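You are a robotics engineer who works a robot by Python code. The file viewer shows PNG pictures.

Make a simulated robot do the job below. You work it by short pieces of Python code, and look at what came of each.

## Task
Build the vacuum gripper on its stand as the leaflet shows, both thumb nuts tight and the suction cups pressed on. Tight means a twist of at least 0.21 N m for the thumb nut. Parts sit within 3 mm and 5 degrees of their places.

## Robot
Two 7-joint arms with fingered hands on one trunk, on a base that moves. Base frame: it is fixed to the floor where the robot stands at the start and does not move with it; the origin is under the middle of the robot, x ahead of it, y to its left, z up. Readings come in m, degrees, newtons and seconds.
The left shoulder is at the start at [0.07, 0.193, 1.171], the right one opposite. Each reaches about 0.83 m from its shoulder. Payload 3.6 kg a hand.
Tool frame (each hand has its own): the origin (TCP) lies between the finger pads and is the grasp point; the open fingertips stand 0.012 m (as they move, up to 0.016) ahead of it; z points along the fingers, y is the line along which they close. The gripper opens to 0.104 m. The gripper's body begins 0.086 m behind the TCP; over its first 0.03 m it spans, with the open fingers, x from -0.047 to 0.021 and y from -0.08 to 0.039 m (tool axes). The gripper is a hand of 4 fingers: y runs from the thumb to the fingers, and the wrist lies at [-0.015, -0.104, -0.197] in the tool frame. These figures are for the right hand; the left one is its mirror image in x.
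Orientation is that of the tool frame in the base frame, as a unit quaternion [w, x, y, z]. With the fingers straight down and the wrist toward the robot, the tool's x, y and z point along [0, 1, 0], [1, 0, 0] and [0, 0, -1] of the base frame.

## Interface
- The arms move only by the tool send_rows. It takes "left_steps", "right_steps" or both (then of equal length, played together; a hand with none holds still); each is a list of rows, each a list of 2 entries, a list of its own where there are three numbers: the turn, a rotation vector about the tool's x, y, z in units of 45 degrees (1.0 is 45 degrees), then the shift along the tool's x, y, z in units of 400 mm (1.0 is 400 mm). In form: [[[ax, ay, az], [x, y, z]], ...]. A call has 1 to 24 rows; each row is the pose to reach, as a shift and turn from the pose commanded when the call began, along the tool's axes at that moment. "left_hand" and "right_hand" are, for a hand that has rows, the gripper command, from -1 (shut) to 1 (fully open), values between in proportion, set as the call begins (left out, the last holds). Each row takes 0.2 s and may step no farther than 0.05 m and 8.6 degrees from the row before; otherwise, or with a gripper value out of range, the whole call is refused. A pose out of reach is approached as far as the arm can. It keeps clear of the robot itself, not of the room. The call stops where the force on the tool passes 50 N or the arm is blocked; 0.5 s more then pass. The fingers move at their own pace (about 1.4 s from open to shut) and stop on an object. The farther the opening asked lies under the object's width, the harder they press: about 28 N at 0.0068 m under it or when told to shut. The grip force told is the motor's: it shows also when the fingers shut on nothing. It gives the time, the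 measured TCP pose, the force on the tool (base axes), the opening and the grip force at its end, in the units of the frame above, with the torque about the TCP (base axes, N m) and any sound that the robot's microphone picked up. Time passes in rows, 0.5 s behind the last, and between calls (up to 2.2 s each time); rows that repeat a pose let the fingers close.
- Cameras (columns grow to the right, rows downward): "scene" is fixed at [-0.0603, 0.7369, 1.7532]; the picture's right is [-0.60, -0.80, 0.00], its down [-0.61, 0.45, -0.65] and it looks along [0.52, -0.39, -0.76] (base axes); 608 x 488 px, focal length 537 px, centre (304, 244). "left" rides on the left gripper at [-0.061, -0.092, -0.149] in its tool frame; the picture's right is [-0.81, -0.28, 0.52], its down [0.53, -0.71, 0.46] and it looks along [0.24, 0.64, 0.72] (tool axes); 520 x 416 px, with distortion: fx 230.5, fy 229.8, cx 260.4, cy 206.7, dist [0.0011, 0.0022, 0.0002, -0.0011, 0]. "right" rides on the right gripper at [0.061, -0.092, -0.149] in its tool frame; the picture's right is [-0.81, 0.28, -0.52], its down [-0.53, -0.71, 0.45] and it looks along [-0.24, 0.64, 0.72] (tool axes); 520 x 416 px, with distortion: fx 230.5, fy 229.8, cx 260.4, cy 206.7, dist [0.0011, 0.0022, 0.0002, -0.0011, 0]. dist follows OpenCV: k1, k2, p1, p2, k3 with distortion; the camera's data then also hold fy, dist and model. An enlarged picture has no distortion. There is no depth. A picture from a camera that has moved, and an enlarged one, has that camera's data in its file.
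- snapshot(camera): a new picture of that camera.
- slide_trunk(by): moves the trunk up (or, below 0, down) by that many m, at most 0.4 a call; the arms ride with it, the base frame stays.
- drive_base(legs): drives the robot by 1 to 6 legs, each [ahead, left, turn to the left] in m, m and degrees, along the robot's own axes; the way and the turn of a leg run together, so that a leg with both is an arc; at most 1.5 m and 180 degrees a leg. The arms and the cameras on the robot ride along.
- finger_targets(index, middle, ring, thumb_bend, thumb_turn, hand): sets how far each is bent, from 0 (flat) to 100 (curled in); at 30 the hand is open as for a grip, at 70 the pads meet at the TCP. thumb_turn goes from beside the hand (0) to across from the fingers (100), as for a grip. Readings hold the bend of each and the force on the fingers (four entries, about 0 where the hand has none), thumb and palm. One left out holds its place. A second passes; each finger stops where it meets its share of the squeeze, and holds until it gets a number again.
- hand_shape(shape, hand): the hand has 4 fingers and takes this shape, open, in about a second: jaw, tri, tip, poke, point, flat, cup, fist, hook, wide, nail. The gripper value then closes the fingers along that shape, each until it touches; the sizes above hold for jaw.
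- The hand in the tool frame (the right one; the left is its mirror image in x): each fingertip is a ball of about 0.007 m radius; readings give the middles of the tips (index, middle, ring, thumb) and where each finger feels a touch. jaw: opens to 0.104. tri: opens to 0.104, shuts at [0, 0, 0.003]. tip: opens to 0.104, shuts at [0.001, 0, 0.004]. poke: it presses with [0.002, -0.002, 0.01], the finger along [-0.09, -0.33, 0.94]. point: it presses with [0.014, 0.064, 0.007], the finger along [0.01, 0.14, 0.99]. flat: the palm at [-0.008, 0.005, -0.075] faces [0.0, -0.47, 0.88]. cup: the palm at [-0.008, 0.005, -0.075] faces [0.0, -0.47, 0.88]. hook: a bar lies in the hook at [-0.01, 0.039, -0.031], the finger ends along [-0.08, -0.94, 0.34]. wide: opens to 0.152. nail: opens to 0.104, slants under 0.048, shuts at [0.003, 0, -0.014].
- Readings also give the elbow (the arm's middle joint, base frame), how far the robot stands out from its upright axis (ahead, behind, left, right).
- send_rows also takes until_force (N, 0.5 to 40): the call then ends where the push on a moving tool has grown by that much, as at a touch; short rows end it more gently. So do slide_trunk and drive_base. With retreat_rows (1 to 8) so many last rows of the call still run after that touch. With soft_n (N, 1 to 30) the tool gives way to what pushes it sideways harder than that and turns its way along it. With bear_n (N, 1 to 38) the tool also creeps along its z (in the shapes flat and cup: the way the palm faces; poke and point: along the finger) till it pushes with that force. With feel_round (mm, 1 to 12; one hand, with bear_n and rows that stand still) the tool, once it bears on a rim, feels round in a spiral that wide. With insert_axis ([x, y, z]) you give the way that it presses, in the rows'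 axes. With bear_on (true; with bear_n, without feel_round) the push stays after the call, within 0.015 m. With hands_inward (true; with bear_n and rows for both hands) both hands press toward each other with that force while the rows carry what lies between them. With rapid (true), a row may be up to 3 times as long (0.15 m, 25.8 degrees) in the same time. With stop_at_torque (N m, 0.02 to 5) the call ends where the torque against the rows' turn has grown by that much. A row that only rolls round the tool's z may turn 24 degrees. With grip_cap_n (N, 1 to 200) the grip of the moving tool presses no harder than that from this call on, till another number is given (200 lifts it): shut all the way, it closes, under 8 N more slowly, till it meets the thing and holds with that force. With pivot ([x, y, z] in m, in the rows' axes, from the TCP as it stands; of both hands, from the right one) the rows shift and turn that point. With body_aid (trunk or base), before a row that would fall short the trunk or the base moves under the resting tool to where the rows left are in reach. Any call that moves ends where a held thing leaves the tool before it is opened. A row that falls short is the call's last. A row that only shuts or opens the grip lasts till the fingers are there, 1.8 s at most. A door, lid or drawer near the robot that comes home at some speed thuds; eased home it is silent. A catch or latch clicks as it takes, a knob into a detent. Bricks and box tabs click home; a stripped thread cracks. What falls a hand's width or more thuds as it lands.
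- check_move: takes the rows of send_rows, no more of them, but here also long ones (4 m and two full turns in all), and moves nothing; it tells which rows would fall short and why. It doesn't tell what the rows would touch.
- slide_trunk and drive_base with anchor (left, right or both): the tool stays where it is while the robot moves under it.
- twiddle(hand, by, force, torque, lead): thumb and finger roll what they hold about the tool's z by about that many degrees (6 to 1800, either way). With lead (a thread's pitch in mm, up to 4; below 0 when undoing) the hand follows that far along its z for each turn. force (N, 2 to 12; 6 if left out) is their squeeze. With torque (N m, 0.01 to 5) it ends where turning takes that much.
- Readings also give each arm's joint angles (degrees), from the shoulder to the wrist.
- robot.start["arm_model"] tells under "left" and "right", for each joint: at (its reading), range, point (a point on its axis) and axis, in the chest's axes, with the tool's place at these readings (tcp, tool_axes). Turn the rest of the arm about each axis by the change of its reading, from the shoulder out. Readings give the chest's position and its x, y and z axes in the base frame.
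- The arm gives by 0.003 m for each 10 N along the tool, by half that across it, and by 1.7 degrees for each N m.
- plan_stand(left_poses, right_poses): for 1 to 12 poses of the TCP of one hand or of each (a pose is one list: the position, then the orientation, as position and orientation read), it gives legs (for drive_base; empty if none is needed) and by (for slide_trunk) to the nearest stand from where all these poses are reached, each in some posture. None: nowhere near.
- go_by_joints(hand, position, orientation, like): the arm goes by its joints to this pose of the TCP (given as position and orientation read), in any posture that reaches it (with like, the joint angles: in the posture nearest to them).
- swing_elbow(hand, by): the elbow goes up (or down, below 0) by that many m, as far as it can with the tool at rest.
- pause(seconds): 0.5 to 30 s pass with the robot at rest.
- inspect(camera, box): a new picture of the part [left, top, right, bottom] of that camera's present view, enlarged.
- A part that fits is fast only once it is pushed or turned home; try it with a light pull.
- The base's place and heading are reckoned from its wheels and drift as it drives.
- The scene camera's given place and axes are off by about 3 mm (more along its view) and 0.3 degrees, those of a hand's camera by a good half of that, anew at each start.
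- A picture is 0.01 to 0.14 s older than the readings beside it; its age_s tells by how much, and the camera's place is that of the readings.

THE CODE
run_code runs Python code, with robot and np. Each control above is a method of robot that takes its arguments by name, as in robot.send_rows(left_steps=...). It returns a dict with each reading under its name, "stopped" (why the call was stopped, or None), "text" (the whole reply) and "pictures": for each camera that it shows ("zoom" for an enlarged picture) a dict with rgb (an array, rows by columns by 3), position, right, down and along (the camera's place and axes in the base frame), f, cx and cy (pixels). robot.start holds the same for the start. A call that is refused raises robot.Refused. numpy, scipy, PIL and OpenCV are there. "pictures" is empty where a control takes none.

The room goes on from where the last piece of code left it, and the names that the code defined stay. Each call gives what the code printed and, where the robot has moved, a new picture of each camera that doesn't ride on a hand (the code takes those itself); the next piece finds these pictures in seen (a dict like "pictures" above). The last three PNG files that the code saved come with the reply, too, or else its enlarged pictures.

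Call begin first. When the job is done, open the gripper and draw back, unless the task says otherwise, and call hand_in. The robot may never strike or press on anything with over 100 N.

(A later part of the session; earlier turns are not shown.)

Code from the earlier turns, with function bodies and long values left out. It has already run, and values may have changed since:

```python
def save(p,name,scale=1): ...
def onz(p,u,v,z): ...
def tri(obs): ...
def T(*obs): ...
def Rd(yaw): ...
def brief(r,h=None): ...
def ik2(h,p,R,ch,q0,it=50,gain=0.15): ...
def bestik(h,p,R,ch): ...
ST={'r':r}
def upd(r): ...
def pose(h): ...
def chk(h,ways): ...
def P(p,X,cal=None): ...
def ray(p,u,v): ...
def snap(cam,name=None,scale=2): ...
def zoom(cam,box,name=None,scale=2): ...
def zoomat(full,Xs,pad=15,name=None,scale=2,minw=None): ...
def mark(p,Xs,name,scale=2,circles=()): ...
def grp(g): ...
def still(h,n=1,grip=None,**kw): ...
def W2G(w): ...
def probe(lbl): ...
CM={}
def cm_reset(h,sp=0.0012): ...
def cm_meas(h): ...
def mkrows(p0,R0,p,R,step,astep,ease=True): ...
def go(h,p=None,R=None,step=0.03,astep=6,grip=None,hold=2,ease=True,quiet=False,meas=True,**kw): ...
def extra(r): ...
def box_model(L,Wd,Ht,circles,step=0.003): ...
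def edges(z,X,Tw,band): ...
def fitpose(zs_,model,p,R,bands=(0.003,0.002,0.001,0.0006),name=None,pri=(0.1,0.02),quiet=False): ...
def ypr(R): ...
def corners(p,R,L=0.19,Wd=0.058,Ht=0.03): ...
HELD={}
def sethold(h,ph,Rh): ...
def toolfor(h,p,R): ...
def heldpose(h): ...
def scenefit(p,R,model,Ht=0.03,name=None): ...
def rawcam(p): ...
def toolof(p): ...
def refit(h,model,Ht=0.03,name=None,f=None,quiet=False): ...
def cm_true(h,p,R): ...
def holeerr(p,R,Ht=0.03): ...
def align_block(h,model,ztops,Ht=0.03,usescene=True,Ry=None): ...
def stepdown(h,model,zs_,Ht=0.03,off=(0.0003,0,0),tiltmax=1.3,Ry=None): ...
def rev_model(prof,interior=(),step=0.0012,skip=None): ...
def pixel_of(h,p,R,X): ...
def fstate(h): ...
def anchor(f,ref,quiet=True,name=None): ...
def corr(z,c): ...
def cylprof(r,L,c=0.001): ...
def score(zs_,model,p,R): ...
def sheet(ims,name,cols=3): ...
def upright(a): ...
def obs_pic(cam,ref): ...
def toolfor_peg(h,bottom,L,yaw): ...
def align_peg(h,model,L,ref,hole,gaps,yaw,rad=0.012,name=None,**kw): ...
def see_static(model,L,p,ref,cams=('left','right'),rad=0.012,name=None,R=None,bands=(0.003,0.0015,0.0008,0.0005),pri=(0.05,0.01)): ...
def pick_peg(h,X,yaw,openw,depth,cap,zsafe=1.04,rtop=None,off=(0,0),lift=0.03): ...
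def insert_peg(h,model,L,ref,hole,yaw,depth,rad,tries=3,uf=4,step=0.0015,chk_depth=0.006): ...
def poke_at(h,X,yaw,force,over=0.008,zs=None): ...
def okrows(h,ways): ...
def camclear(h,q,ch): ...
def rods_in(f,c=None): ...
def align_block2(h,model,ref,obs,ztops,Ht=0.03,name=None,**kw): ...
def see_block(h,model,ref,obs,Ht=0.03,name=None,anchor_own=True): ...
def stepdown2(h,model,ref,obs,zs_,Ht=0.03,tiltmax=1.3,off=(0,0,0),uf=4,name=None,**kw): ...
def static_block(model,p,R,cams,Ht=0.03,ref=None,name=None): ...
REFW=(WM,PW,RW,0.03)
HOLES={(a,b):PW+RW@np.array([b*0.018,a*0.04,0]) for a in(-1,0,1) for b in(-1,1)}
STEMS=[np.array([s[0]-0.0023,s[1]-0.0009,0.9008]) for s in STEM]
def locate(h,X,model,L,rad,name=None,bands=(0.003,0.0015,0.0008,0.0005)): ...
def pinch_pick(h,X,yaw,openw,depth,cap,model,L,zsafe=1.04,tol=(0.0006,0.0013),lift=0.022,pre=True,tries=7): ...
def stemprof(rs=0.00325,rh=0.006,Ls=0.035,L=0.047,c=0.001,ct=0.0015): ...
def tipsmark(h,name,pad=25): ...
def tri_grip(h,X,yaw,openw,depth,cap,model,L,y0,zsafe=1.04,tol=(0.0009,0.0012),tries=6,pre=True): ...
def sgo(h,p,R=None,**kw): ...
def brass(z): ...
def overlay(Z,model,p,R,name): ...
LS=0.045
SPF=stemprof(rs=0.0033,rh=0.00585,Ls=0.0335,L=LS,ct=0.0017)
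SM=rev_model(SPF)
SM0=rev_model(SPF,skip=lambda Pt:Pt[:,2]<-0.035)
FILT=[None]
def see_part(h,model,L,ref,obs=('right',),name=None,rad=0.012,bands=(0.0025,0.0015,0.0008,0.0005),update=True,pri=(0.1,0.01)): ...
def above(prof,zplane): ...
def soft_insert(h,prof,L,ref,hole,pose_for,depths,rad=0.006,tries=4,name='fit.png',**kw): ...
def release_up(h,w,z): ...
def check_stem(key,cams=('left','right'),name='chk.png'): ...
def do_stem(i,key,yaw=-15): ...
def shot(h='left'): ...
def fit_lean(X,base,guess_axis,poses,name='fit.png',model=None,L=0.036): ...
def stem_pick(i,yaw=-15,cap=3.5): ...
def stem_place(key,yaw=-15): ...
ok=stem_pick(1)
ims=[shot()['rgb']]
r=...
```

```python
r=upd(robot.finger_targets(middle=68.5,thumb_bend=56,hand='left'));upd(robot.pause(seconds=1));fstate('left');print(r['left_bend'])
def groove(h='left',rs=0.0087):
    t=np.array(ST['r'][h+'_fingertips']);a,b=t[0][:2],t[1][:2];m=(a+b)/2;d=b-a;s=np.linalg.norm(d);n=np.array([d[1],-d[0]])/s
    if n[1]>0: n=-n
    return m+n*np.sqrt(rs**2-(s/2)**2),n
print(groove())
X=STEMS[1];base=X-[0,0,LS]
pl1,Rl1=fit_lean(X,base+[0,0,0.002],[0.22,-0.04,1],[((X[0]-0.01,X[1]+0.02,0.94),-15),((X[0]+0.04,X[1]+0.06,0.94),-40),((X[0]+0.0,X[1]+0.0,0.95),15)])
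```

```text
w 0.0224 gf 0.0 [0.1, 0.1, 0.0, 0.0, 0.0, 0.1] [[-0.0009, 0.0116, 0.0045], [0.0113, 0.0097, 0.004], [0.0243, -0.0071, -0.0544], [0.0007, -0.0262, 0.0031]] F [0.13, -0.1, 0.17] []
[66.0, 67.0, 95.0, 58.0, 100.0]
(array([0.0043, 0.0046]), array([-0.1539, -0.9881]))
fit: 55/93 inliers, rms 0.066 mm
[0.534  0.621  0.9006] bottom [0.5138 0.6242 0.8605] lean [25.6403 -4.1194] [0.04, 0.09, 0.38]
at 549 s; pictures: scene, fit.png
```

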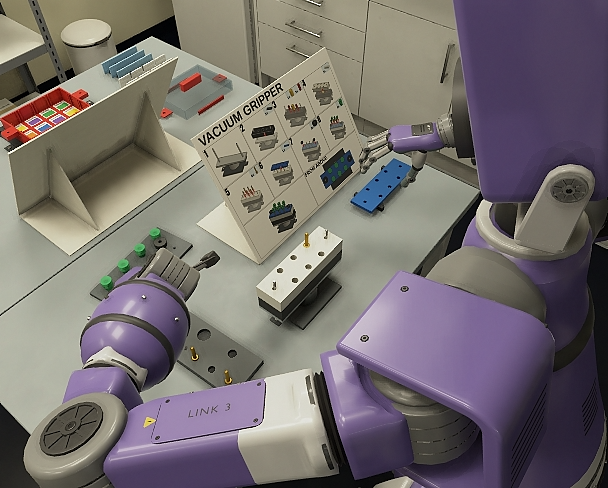

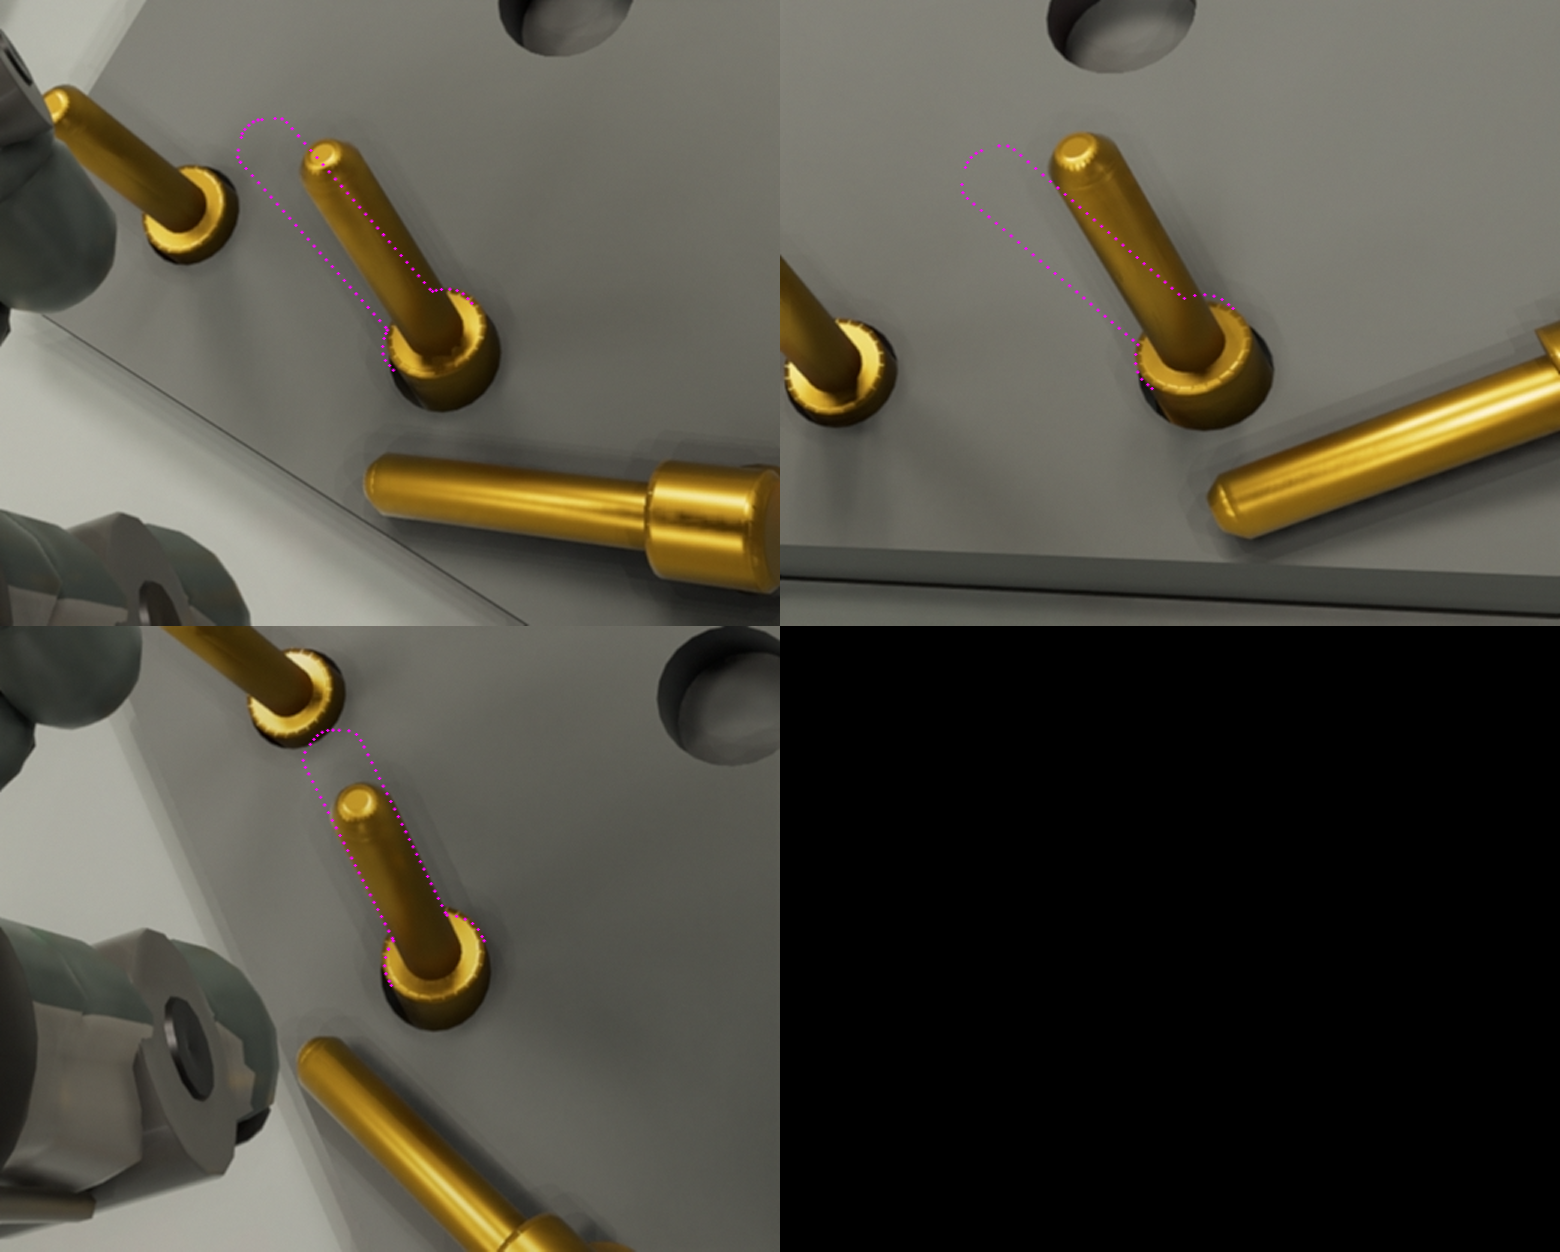

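```python
import inspect as _i
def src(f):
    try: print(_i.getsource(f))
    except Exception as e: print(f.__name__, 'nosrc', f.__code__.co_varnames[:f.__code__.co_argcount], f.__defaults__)
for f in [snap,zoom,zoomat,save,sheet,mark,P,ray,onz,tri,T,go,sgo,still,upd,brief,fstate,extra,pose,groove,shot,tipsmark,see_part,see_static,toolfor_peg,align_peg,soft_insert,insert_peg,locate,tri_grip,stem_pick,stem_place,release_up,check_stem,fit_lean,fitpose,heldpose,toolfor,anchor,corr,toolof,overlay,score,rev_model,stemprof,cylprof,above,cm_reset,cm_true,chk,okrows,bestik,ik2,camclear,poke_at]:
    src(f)
```

```text
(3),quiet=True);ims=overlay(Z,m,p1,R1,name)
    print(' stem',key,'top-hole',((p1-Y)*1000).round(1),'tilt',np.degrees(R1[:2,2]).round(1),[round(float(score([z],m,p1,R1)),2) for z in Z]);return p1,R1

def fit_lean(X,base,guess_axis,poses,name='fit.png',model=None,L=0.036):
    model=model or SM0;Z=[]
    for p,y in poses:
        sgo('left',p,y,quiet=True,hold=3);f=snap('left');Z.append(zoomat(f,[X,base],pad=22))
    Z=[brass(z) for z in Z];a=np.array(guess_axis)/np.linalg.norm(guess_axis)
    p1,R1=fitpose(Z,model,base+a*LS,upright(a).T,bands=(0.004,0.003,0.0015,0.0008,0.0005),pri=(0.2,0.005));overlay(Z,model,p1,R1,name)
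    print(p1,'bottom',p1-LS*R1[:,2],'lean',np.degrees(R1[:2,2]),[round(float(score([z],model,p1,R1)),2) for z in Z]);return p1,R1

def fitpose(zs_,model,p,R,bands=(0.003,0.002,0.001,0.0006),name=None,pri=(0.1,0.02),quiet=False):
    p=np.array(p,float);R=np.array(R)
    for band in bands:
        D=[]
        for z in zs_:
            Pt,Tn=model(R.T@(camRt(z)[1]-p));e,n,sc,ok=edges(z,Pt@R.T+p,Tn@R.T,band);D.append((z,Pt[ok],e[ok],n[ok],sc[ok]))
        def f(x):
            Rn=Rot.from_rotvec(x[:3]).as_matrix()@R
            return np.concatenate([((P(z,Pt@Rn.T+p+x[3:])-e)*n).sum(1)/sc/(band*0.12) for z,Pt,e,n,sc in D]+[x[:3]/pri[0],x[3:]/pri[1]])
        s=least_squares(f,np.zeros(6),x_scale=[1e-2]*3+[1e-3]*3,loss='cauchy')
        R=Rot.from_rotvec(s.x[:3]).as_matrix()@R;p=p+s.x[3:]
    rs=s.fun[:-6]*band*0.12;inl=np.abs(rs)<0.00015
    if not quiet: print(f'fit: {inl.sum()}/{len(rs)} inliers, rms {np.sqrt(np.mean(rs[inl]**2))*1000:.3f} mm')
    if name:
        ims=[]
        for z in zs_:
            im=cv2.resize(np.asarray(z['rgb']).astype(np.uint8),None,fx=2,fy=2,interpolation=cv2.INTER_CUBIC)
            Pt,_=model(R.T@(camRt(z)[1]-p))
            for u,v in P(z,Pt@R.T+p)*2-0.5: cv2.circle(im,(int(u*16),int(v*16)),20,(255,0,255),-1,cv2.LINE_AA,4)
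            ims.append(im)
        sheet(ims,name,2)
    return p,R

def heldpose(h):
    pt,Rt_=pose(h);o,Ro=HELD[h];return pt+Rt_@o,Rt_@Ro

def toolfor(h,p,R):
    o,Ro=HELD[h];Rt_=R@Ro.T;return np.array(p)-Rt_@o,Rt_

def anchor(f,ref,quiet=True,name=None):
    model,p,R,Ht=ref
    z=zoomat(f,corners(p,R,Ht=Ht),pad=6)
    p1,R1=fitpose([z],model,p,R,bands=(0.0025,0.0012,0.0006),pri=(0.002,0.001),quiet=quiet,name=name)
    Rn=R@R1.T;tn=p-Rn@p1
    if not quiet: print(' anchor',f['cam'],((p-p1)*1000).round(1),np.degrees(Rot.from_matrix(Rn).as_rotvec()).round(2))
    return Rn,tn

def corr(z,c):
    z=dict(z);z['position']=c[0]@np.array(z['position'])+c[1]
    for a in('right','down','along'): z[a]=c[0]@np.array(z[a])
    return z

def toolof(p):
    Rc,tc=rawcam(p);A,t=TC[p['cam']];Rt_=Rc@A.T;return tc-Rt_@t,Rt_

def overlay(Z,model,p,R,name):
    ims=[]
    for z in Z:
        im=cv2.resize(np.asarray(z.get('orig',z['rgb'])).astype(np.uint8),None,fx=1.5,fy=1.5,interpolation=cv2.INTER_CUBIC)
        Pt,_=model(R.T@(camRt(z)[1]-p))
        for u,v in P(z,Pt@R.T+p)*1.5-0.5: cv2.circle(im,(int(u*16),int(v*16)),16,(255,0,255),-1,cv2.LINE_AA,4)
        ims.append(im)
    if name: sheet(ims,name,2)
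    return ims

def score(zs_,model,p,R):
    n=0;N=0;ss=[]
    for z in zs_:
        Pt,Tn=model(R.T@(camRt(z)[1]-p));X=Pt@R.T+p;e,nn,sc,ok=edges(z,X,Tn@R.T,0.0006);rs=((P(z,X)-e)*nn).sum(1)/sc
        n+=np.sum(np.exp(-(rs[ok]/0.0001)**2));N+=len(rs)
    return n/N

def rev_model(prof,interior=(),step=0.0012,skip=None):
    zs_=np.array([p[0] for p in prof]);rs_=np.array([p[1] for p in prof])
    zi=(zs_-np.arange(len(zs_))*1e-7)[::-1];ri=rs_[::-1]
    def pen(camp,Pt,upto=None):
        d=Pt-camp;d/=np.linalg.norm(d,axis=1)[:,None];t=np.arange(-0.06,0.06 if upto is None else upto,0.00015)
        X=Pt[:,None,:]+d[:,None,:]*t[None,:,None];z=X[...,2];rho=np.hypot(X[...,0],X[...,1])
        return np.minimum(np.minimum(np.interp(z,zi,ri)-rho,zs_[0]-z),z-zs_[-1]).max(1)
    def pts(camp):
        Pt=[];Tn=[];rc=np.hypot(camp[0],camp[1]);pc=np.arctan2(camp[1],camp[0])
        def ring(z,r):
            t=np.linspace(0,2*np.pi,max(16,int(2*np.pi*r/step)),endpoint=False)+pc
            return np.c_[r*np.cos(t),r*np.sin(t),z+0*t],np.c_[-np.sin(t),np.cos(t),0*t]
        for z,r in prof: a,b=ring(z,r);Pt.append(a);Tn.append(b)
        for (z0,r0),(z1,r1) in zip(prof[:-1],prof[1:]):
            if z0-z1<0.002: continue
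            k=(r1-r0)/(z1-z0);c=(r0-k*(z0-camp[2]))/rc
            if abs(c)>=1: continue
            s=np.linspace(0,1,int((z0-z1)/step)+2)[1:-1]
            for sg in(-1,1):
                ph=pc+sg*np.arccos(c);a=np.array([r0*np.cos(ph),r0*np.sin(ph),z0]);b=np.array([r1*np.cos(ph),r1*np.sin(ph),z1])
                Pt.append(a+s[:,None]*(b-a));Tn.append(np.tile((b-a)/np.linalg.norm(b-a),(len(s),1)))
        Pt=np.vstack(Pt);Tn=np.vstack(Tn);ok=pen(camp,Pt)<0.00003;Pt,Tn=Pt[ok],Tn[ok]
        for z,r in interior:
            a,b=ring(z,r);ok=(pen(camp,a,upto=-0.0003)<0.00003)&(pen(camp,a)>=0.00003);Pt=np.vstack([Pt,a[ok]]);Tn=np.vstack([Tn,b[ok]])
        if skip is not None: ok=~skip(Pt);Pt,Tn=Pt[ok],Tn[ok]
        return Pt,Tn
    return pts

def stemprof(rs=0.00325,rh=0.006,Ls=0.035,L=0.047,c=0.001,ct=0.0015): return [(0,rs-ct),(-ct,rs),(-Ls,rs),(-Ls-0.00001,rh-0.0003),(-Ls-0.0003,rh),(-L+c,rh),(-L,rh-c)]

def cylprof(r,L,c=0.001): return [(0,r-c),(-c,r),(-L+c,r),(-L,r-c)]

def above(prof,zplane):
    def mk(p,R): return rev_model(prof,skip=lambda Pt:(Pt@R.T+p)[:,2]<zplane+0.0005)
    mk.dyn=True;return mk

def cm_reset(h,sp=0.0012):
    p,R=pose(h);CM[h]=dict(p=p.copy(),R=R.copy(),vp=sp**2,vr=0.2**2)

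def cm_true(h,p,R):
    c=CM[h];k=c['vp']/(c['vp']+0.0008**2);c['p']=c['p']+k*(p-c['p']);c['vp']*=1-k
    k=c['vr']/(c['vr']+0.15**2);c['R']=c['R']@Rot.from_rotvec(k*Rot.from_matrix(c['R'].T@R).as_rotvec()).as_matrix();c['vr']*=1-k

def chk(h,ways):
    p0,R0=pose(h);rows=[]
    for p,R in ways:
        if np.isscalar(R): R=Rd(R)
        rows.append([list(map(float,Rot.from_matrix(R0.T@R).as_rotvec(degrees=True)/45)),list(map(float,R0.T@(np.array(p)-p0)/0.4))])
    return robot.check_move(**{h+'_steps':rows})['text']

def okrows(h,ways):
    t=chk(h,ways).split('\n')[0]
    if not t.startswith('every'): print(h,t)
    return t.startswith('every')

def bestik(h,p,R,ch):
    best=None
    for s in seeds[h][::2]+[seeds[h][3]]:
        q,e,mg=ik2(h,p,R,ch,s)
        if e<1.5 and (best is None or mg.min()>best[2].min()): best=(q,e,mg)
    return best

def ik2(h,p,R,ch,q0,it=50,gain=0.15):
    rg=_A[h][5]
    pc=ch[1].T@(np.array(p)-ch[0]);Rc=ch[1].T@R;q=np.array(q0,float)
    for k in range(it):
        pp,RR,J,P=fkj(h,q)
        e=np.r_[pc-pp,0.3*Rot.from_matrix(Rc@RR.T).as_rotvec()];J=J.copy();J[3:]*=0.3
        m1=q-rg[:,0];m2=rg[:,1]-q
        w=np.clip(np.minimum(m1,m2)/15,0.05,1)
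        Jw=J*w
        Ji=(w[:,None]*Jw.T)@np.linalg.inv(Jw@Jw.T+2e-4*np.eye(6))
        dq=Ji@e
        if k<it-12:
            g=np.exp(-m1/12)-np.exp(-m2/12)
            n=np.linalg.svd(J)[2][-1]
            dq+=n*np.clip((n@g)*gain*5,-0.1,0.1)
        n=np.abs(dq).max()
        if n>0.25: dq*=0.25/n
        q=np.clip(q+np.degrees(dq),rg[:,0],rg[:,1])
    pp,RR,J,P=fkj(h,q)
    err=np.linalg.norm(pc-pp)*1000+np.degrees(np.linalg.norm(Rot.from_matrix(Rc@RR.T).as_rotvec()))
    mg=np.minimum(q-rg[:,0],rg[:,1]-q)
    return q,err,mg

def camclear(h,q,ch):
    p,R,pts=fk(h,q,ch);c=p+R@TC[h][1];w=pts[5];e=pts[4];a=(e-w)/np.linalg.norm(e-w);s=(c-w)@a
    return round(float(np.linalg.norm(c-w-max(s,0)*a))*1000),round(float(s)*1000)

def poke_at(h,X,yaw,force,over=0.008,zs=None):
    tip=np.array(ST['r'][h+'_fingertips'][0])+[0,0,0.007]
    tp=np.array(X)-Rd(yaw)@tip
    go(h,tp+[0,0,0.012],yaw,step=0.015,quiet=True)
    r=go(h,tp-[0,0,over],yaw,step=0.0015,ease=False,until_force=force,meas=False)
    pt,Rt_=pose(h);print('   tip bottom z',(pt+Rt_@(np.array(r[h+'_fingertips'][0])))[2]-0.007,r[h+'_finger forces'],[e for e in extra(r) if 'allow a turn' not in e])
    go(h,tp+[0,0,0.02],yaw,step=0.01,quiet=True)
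at 549 s; pictures: none, as the robot has not moved
```

```python
fs=snap('scene','s.png');fl=snap('left');z1=zoomat(fl,[STEMS[1],STEMS[1]-[0,0,0.04]],pad=45,name='a.png');z2=zoomat(fs,[STEMS[1]],pad=40,name='b.png')
brief(ST['r'])
```

```text
t=548.7 stopped=None
 left: p=[0.5175, 0.6246, 0.9508] yaw=15.0 tilt=0.3 F=[0.5, 0.3, 0.0] M=[0.03, 0.01, 0.01] w=0.0224 gf=0.1 q=[83.1, 48.7, -97.7, 105.0, 36.4, -58.8, 75.1]
 right: p=[0.4898, 0.1082, 1.0119] yaw=47.9 tilt=22.1 F=[0.2, 0.1, 0.0] M=[0.0, 0.03, -0.03] w=0.0787 gf=0.0 q=[49.1, 102.4, -79.5, 123.2, -143.1, -8.4, -145.1]
at 549 s; pictures: s.png, a.png, b.png
```

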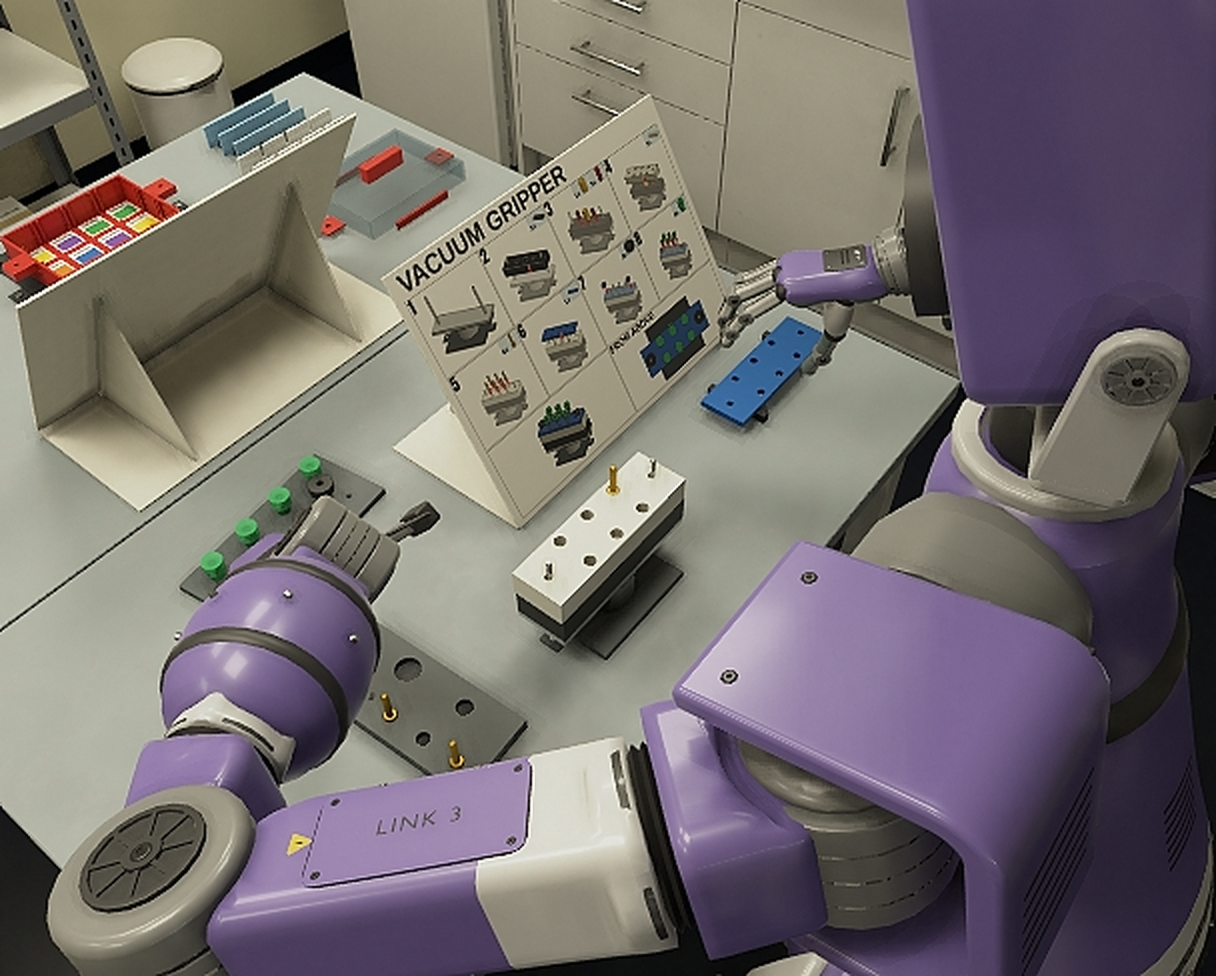

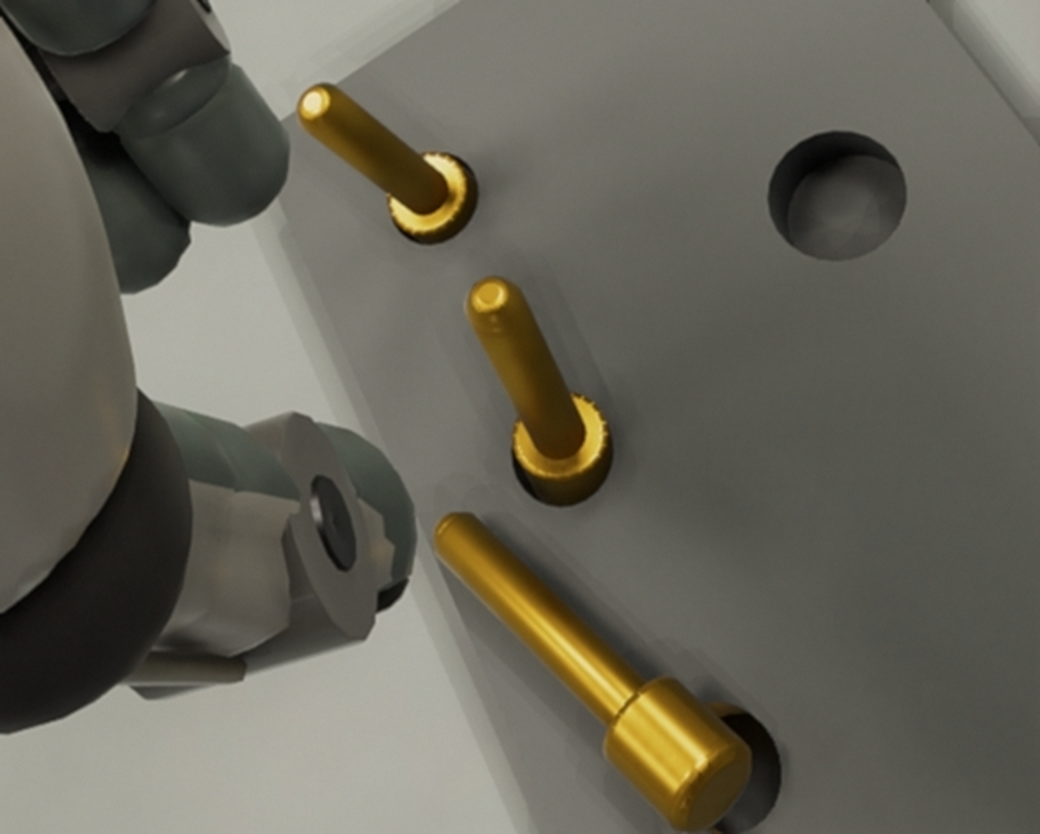

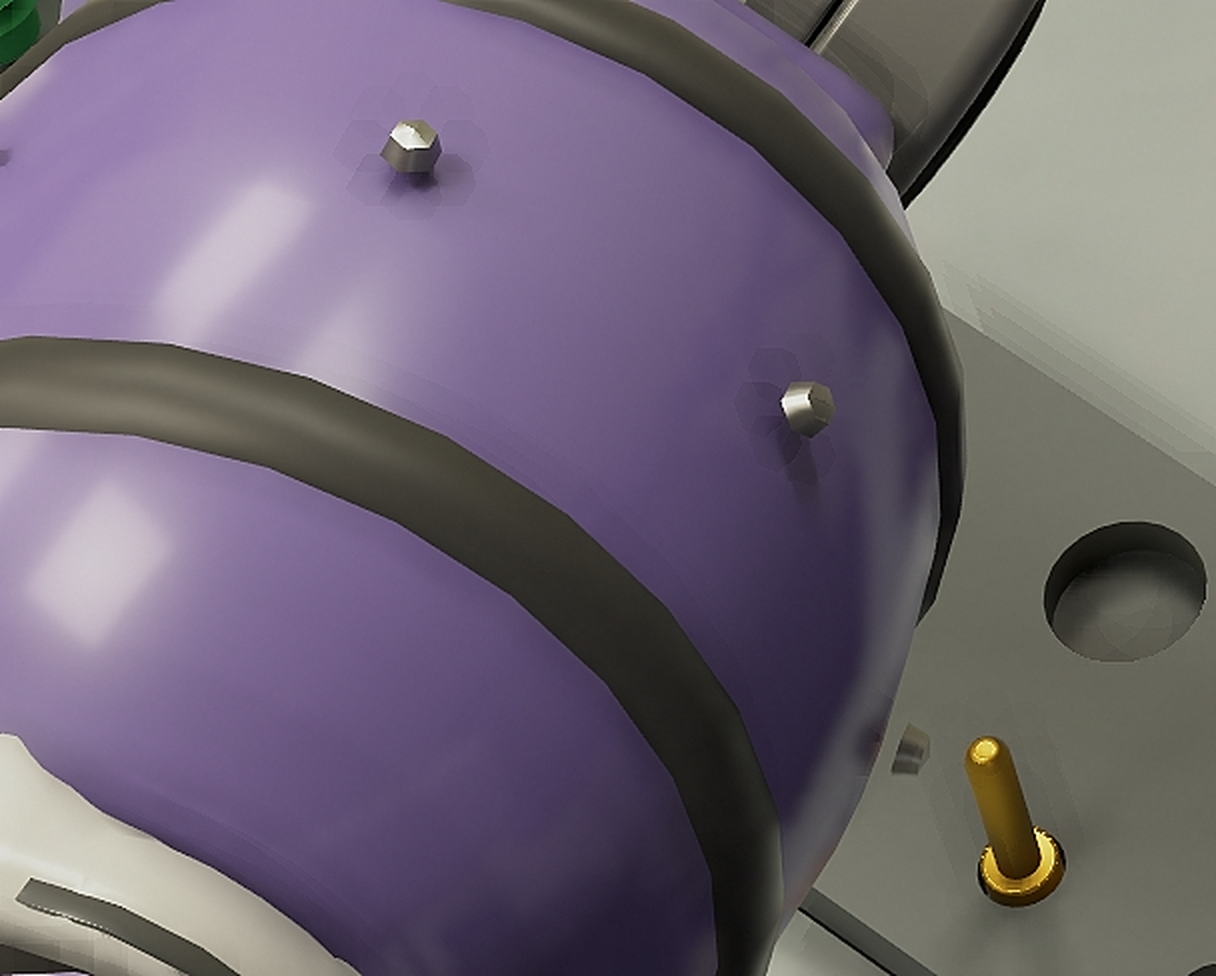

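```python
def intool(h,X,name='pre.png'):
    p,sc,f=locate(h,X,SM0,0.036,0.006,bands=(0.003,0.0015,0.0008,0.0005),name=name);pt,Rt_=toolof(f);return Rt_.T@(p-pt),p,sc
def groove_down(X,yaw,gap=0.0035,zs=0.96):
    h='left';g,n=groove();want=np.r_[g+n*gap,0]
    X=np.array(X,float);c=CM[h]['p']
    if c[2]<zs-0.005: go(h,(c[0],c[1],zs),None,quiet=True)
    t=X-Rd(yaw)@want
    sgo(h,(t[0],t[1],max(zs,c[2])),yaw,quiet=True)
    sgo(h,t+[0,0,0.022],yaw,step=0.02,hold=3,quiet=True)
    o,p,sc=intool(h,X);print('  seen',((p-X)*1000).round(1),'in tool-want',((o-want)*1000).round(1),round(sc,2))
    if sc<0.2 or np.linalg.norm(p-X)>0.004: print('NOT WHERE EXPECTED');return None
    r=go(h,p-Rd(yaw)@want-[0,0,0.006],yaw,step=0.008,until_force=3,quiet=True,hold=3)
    o,p,sc=intool(h,p);print('  down: in tool-groove',((o-np.r_[g,0])*1000).round(1),round(sc,2),ST['r']['left_finger forces'])
    return p
print(groove())
p3=groove_down(STEMS[3],-15);tipsmark('left','a.png')
```

```text
(array([0.0043, 0.0046]), array([-0.1539, -0.9881]))
  seen [ 0.2 -0.6  0. ] in tool-want [ 1.3 -0.1 20.8] 0.57
  down: in tool-groove [ 0.9 -2.8 -6.2] 0.45 [0.0, 0.0, 0.0, 0.1, 0.0, 0.0]
at 555 s; pictures: scene, pre.png, a.png
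```

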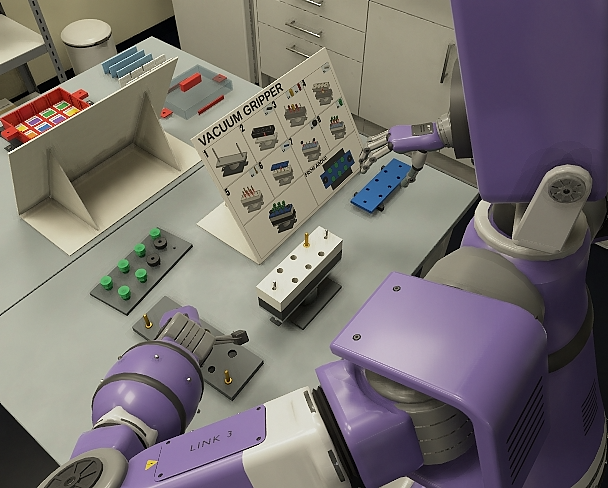

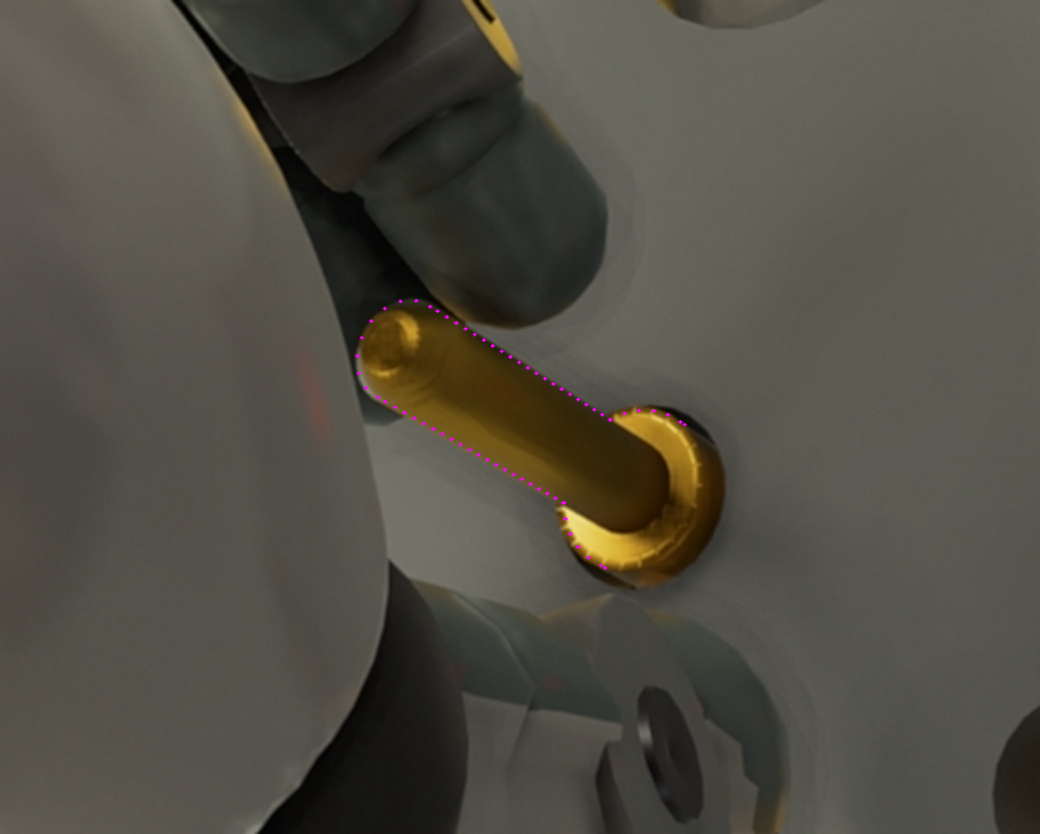

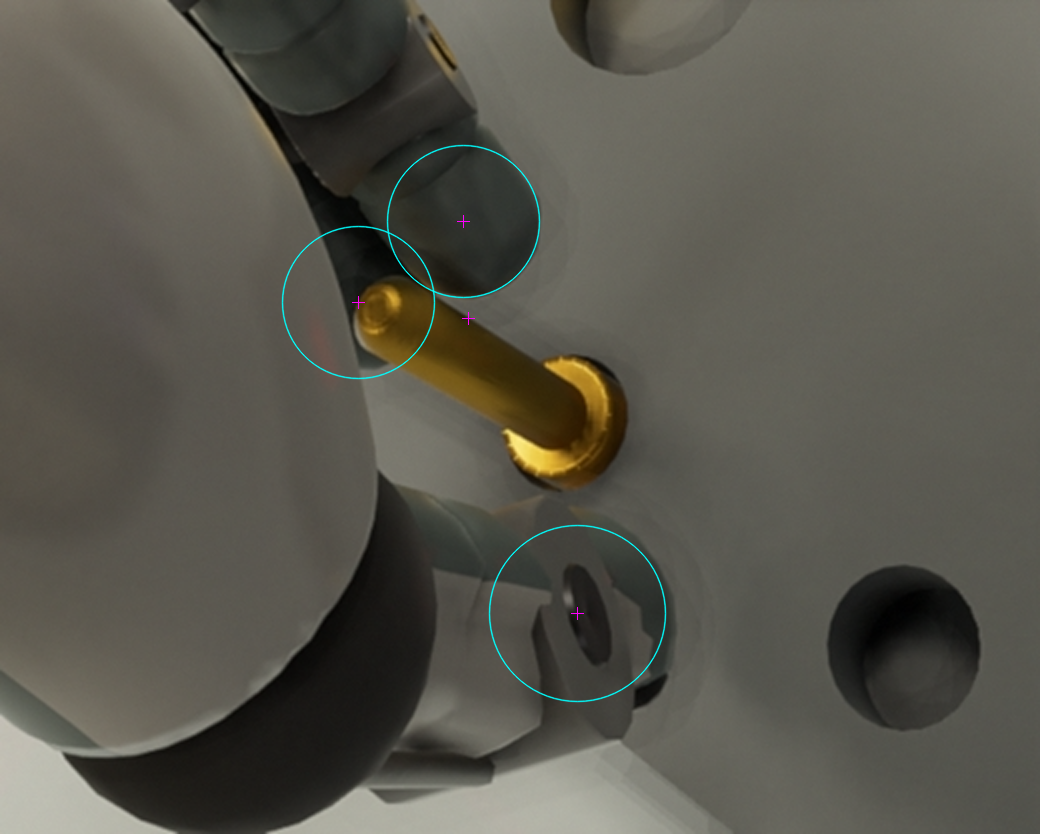

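```python
def groove_near(p,gap=0.0009,tries=4):
    h='left';g,n=groove();want=g+n*gap
    o,p,sc=intool(h,p)
    for t in range(tries):
        e=o[:2]-want
        if np.linalg.norm(e)<0.001: break
        d=np.r_[e*0.9,0]
        if np.linalg.norm(d)<0.0014: d[2]=(0.001 if o[2]>-0.006 else -0.001)
        go(h,CM[h]['p']+CM[h]['R']@d,None,step=0.002,quiet=True,hold=3,meas=False)
        o,p,sc=intool(h,p);print('  near: in tool-groove',((o-np.r_[g,0])*1000).round(1),round(sc,2),ST['r']['left_finger forces'])
    return o,p
o,p3=groove_near(p3)
upd(robot.finger_targets(hand='left',thumb_bend=66));fstate('left')
still('left',1,grip_cap_n=4)
upd(robot.finger_targets(hand='left',thumb_bend=78));fstate('left')
upd(robot.pause(seconds=1.5));fstate('left');tipsmark('left','a.png')
```

```text
near: in tool-groove [ 0.5 -2.3 -4.9] 0.49 [0.0, 0.1, 0.1, 0.0, 0.0, 0.0]
  near: in tool-groove [ 0.  -1.5 -4.6] 0.23 [0.0, 0.1, 0.0, 0.0, 0.0, 0.0]
  w 0.0093 gf 0.1 [0.0, 0.0, 0.0, 0.0, 0.1, 0.0] [[-0.0009, 0.0116, 0.0045], [0.0113, 0.0097, 0.004], [0.0243, -0.0071, -0.0544], [0.0001, -0.0132, 0.0027]] F [0.34, 0.02, 0.4] []
  w 0.0 gf 4.8 [1.5, 3.7, 0.0, 0.0, 3.8, 0.1] [[-0.0011, 0.0132, 0.0054], [0.0102, 0.0123, 0.0048], [0.0243, -0.0071, -0.0544], [-0.0029, -0.0007, -0.0013]] F [0.2, 0.22, 0.21] []
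  w 0.0 gf 3.2 [1.0, 3.3, 0.0, 0.0, 3.2, 0.1] [[-0.0011, 0.0132, 0.0054], [0.0123, 0.0126, 0.0058], [0.0243, -0.0071, -0.0544], [-0.0029, 0.0013, -0.0013]] F [0.35, 0.14, 0.36] []
at 560 s; pictures: scene, pre.png, a.png
```

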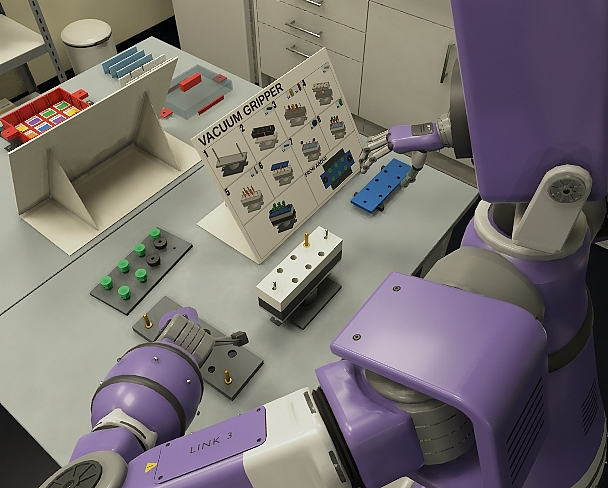

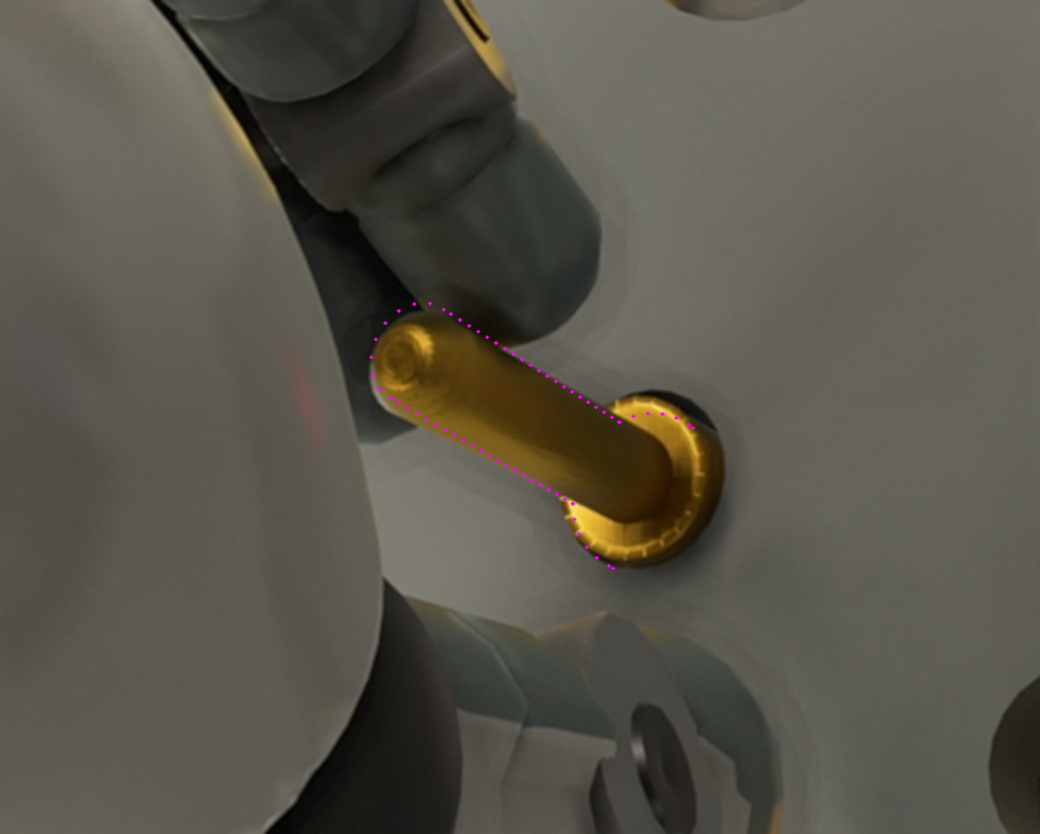

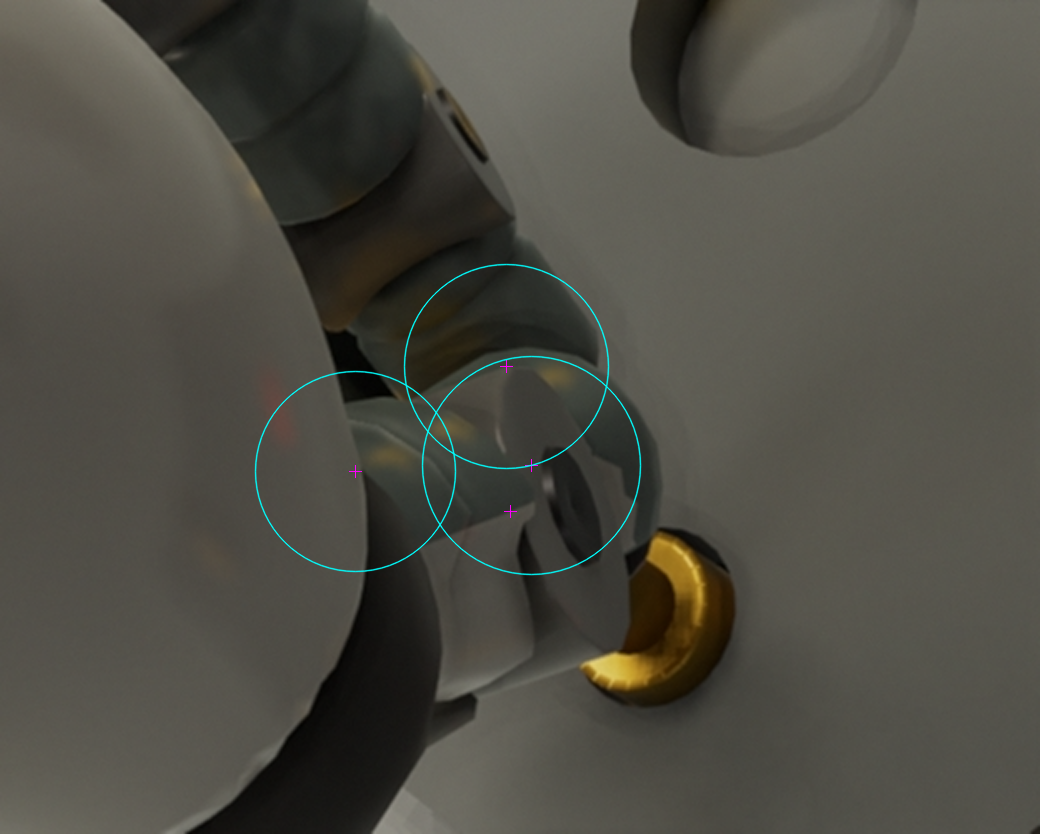

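```python
upd(robot.pause(seconds=2));fstate('left')
print([ (k,v) for k,v in ST['r'].items() if k.startswith('left') and k not in('left_joint angles',)])
f=snap('right');zoomat(f,[p3,p3-[0,0,0.04]],pad=10,name='b.png')
```

```text
w 0.0 gf 3.0 [1.2, 3.2, 0.1, 0.0, 3.1, 0.0] [[-0.0011, 0.0132, 0.0054], [0.0123, 0.0126, 0.0058], [0.0243, -0.0071, -0.0544], [-0.0029, 0.0013, -0.0013]] F [0.38, 0.23, 0.27] []
[('left_position', [0.4374, 0.5983, 0.8952]), ('left_orientation', [0.0, 0.793, 0.609, 0.0]), ('left_contact_force', [-0.2, -0.1, 0.6]), ('left_mean force', [0.38, 0.23, 0.27]), ('left_torque', [0.04, 0.02, 0.03]), ('left_grip_width', 0.0), ('left_gripper_force', 3.0), ('left_shape', 'fingers'), ('left_bend', [64.0, 65.0, 95.0, 74.0, 100.0]), ('left_finger forces', [1.2, 3.2, 0.1, 0.0, 3.1, 0.0]), ('left_fingertips', [[-0.0011, 0.0132, 0.0054], [0.0123, 0.0126, 0.0058], [0.0243, -0.0071, -0.0544], [-0.0029, 0.0013, -0.0013]]), ('left_touch', [[0.0019, 0.0095, 0.0041], [0.0085, 0.0076, 0.0056], None, [0.0017, 0.0044, -0.0005]]), ('left_elbow', [0.1457, 0.8087, 1.2295])]
at 562 s; pictures: scene, b.png
```

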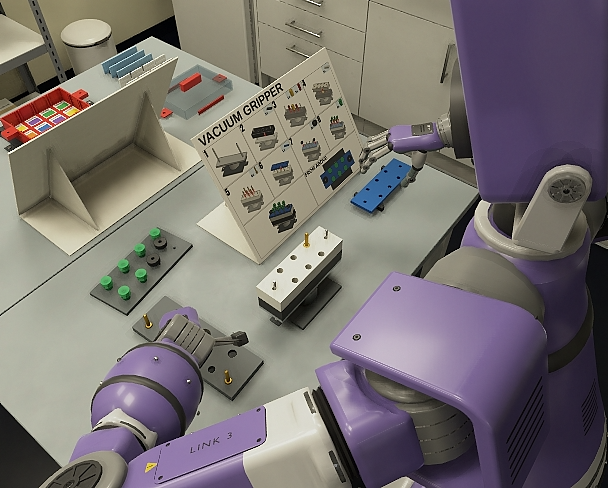

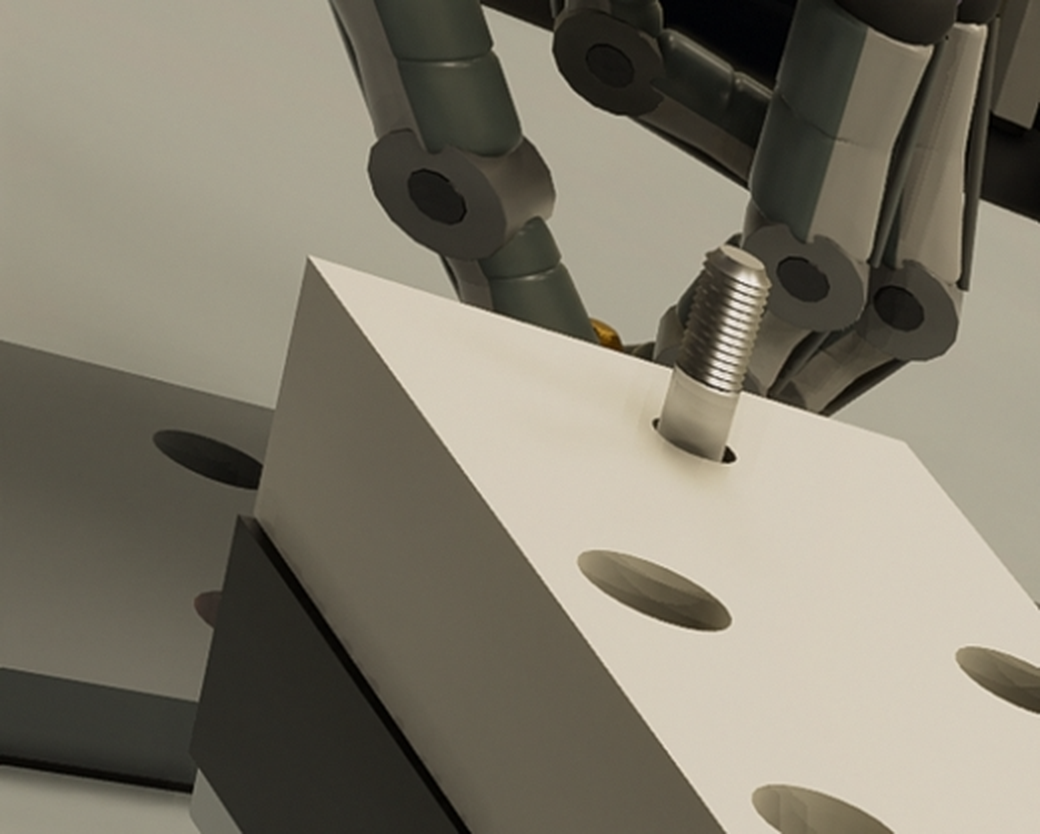

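```python
upd(robot.finger_targets(hand='left',thumb_bend=62));fstate('left')
upd(robot.pause(seconds=0.6));fstate('left')
go('left',CM['left']['p']+CM['left']['R']@np.array([0.0005,0.003,0]),None,step=0.002,quiet=True,meas=False)
go('left',CM['left']['p']+[0,0,0.03],None,step=0.008,quiet=True)
o,p3,sc=intool('left',STEMS[3]);print((p3-STEMS[3])*1000,sc)
still('left',1,grip_cap_n=20)
upd(robot.finger_targets(hand='left',thumb_bend=50))
for i_,m_ in [(66,70),(68,72),(70,74),(72,76)]:
    r=upd(robot.finger_targets(hand='left',index=i_,middle=m_));print(i_,m_,r['left_bend'],r['left_fingertips'][:2],r['left_finger forces'])
upd(robot.finger_targets(hand='left',index=55,middle=55))
for t_ in (66,68,70,72,74,76):
    r=upd(robot.finger_targets(hand='left',thumb_bend=t_));print(t_,r['left_bend'],r['left_fingertips'][3])
print(r['left_fingertips'])
```

```text
w 0.0113 gf 0.1 [0.0, 0.0, 0.1, 0.1, 0.1, 0.0] [[-0.0011, 0.0132, 0.0054], [0.0123, 0.0126, 0.0058], [0.0243, -0.0071, -0.0544], [-0.0018, -0.0132, 0.0012]] F [0.29, 0.18, -0.02] []
  w 0.0165 gf 0.0 [0.0, 0.1, 0.0, 0.0, 0.0, 0.0] [[-0.0011, 0.0132, 0.0054], [0.0123, 0.0126, 0.0058], [0.0243, -0.0071, -0.0544], [0.0011, -0.0185, 0.0025]] F [0.2, -0.23, 0.5] []
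[-0.2609 -0.218   0.    ] 0.44053342632443226
66 70 [66.0, 70.0, 95.0, 56.0, 100.0] [[-0.0068, 0.0116, 0.0036], [0.0115, 0.0074, 0.0043]] [0.0, 0.1, 0.0, 0.0, 0.0, 0.0]
68 72 [69.0, 72.0, 95.0, 58.0, 100.0] [[-0.0052, 0.0093, 0.0039], [0.011, 0.0031, 0.0009]] [0.0, 0.1, 0.1, 0.1, 0.1, 0.0]
70 74 [70.0, 74.0, 95.0, 58.0, 100.0] [[-0.0063, 0.008, 0.004], [0.0116, -0.0015, -0.0031]] [0.1, 0.0, 0.0, 0.1, 0.0, 0.1]
72 76 [72.0, 76.0, 95.0, 58.0, 100.0] [[-0.0066, 0.0011, 0.0009], [0.0103, -0.0043, -0.0069]] [0.1, 0.0, 0.0, 0.1, 0.1, 0.1]
66 [55.0, 55.0, 95.0, 67.0, 100.0] [0.0001, -0.0144, 0.0025]
68 [55.0, 55.0, 95.0, 69.0, 100.0] [-0.0008, -0.0104, 0.0048]
70 [55.0, 55.0, 95.0, 74.0, 100.0] [-0.0001, -0.0079, 0.0035]
72 [55.0, 55.0, 95.0, 72.0, 100.0] [-0.0012, -0.004, 0.0023]
74 [55.0, 55.0, 95.0, 76.0, 100.0] [-0.001, -0.0009, 0.0013]
76 [55.0, 55.0, 95.0, 77.0, 100.0] [-0.0024, 0.004, -0.0008]
[[-0.0058, 0.0256, 0.0045], [0.0117, 0.0267, 0.0042], [0.0243, -0.0071, -0.0544], [-0.0024, 0.004, -0.0008]]
at 578 s; pictures: scene, pre.png
```

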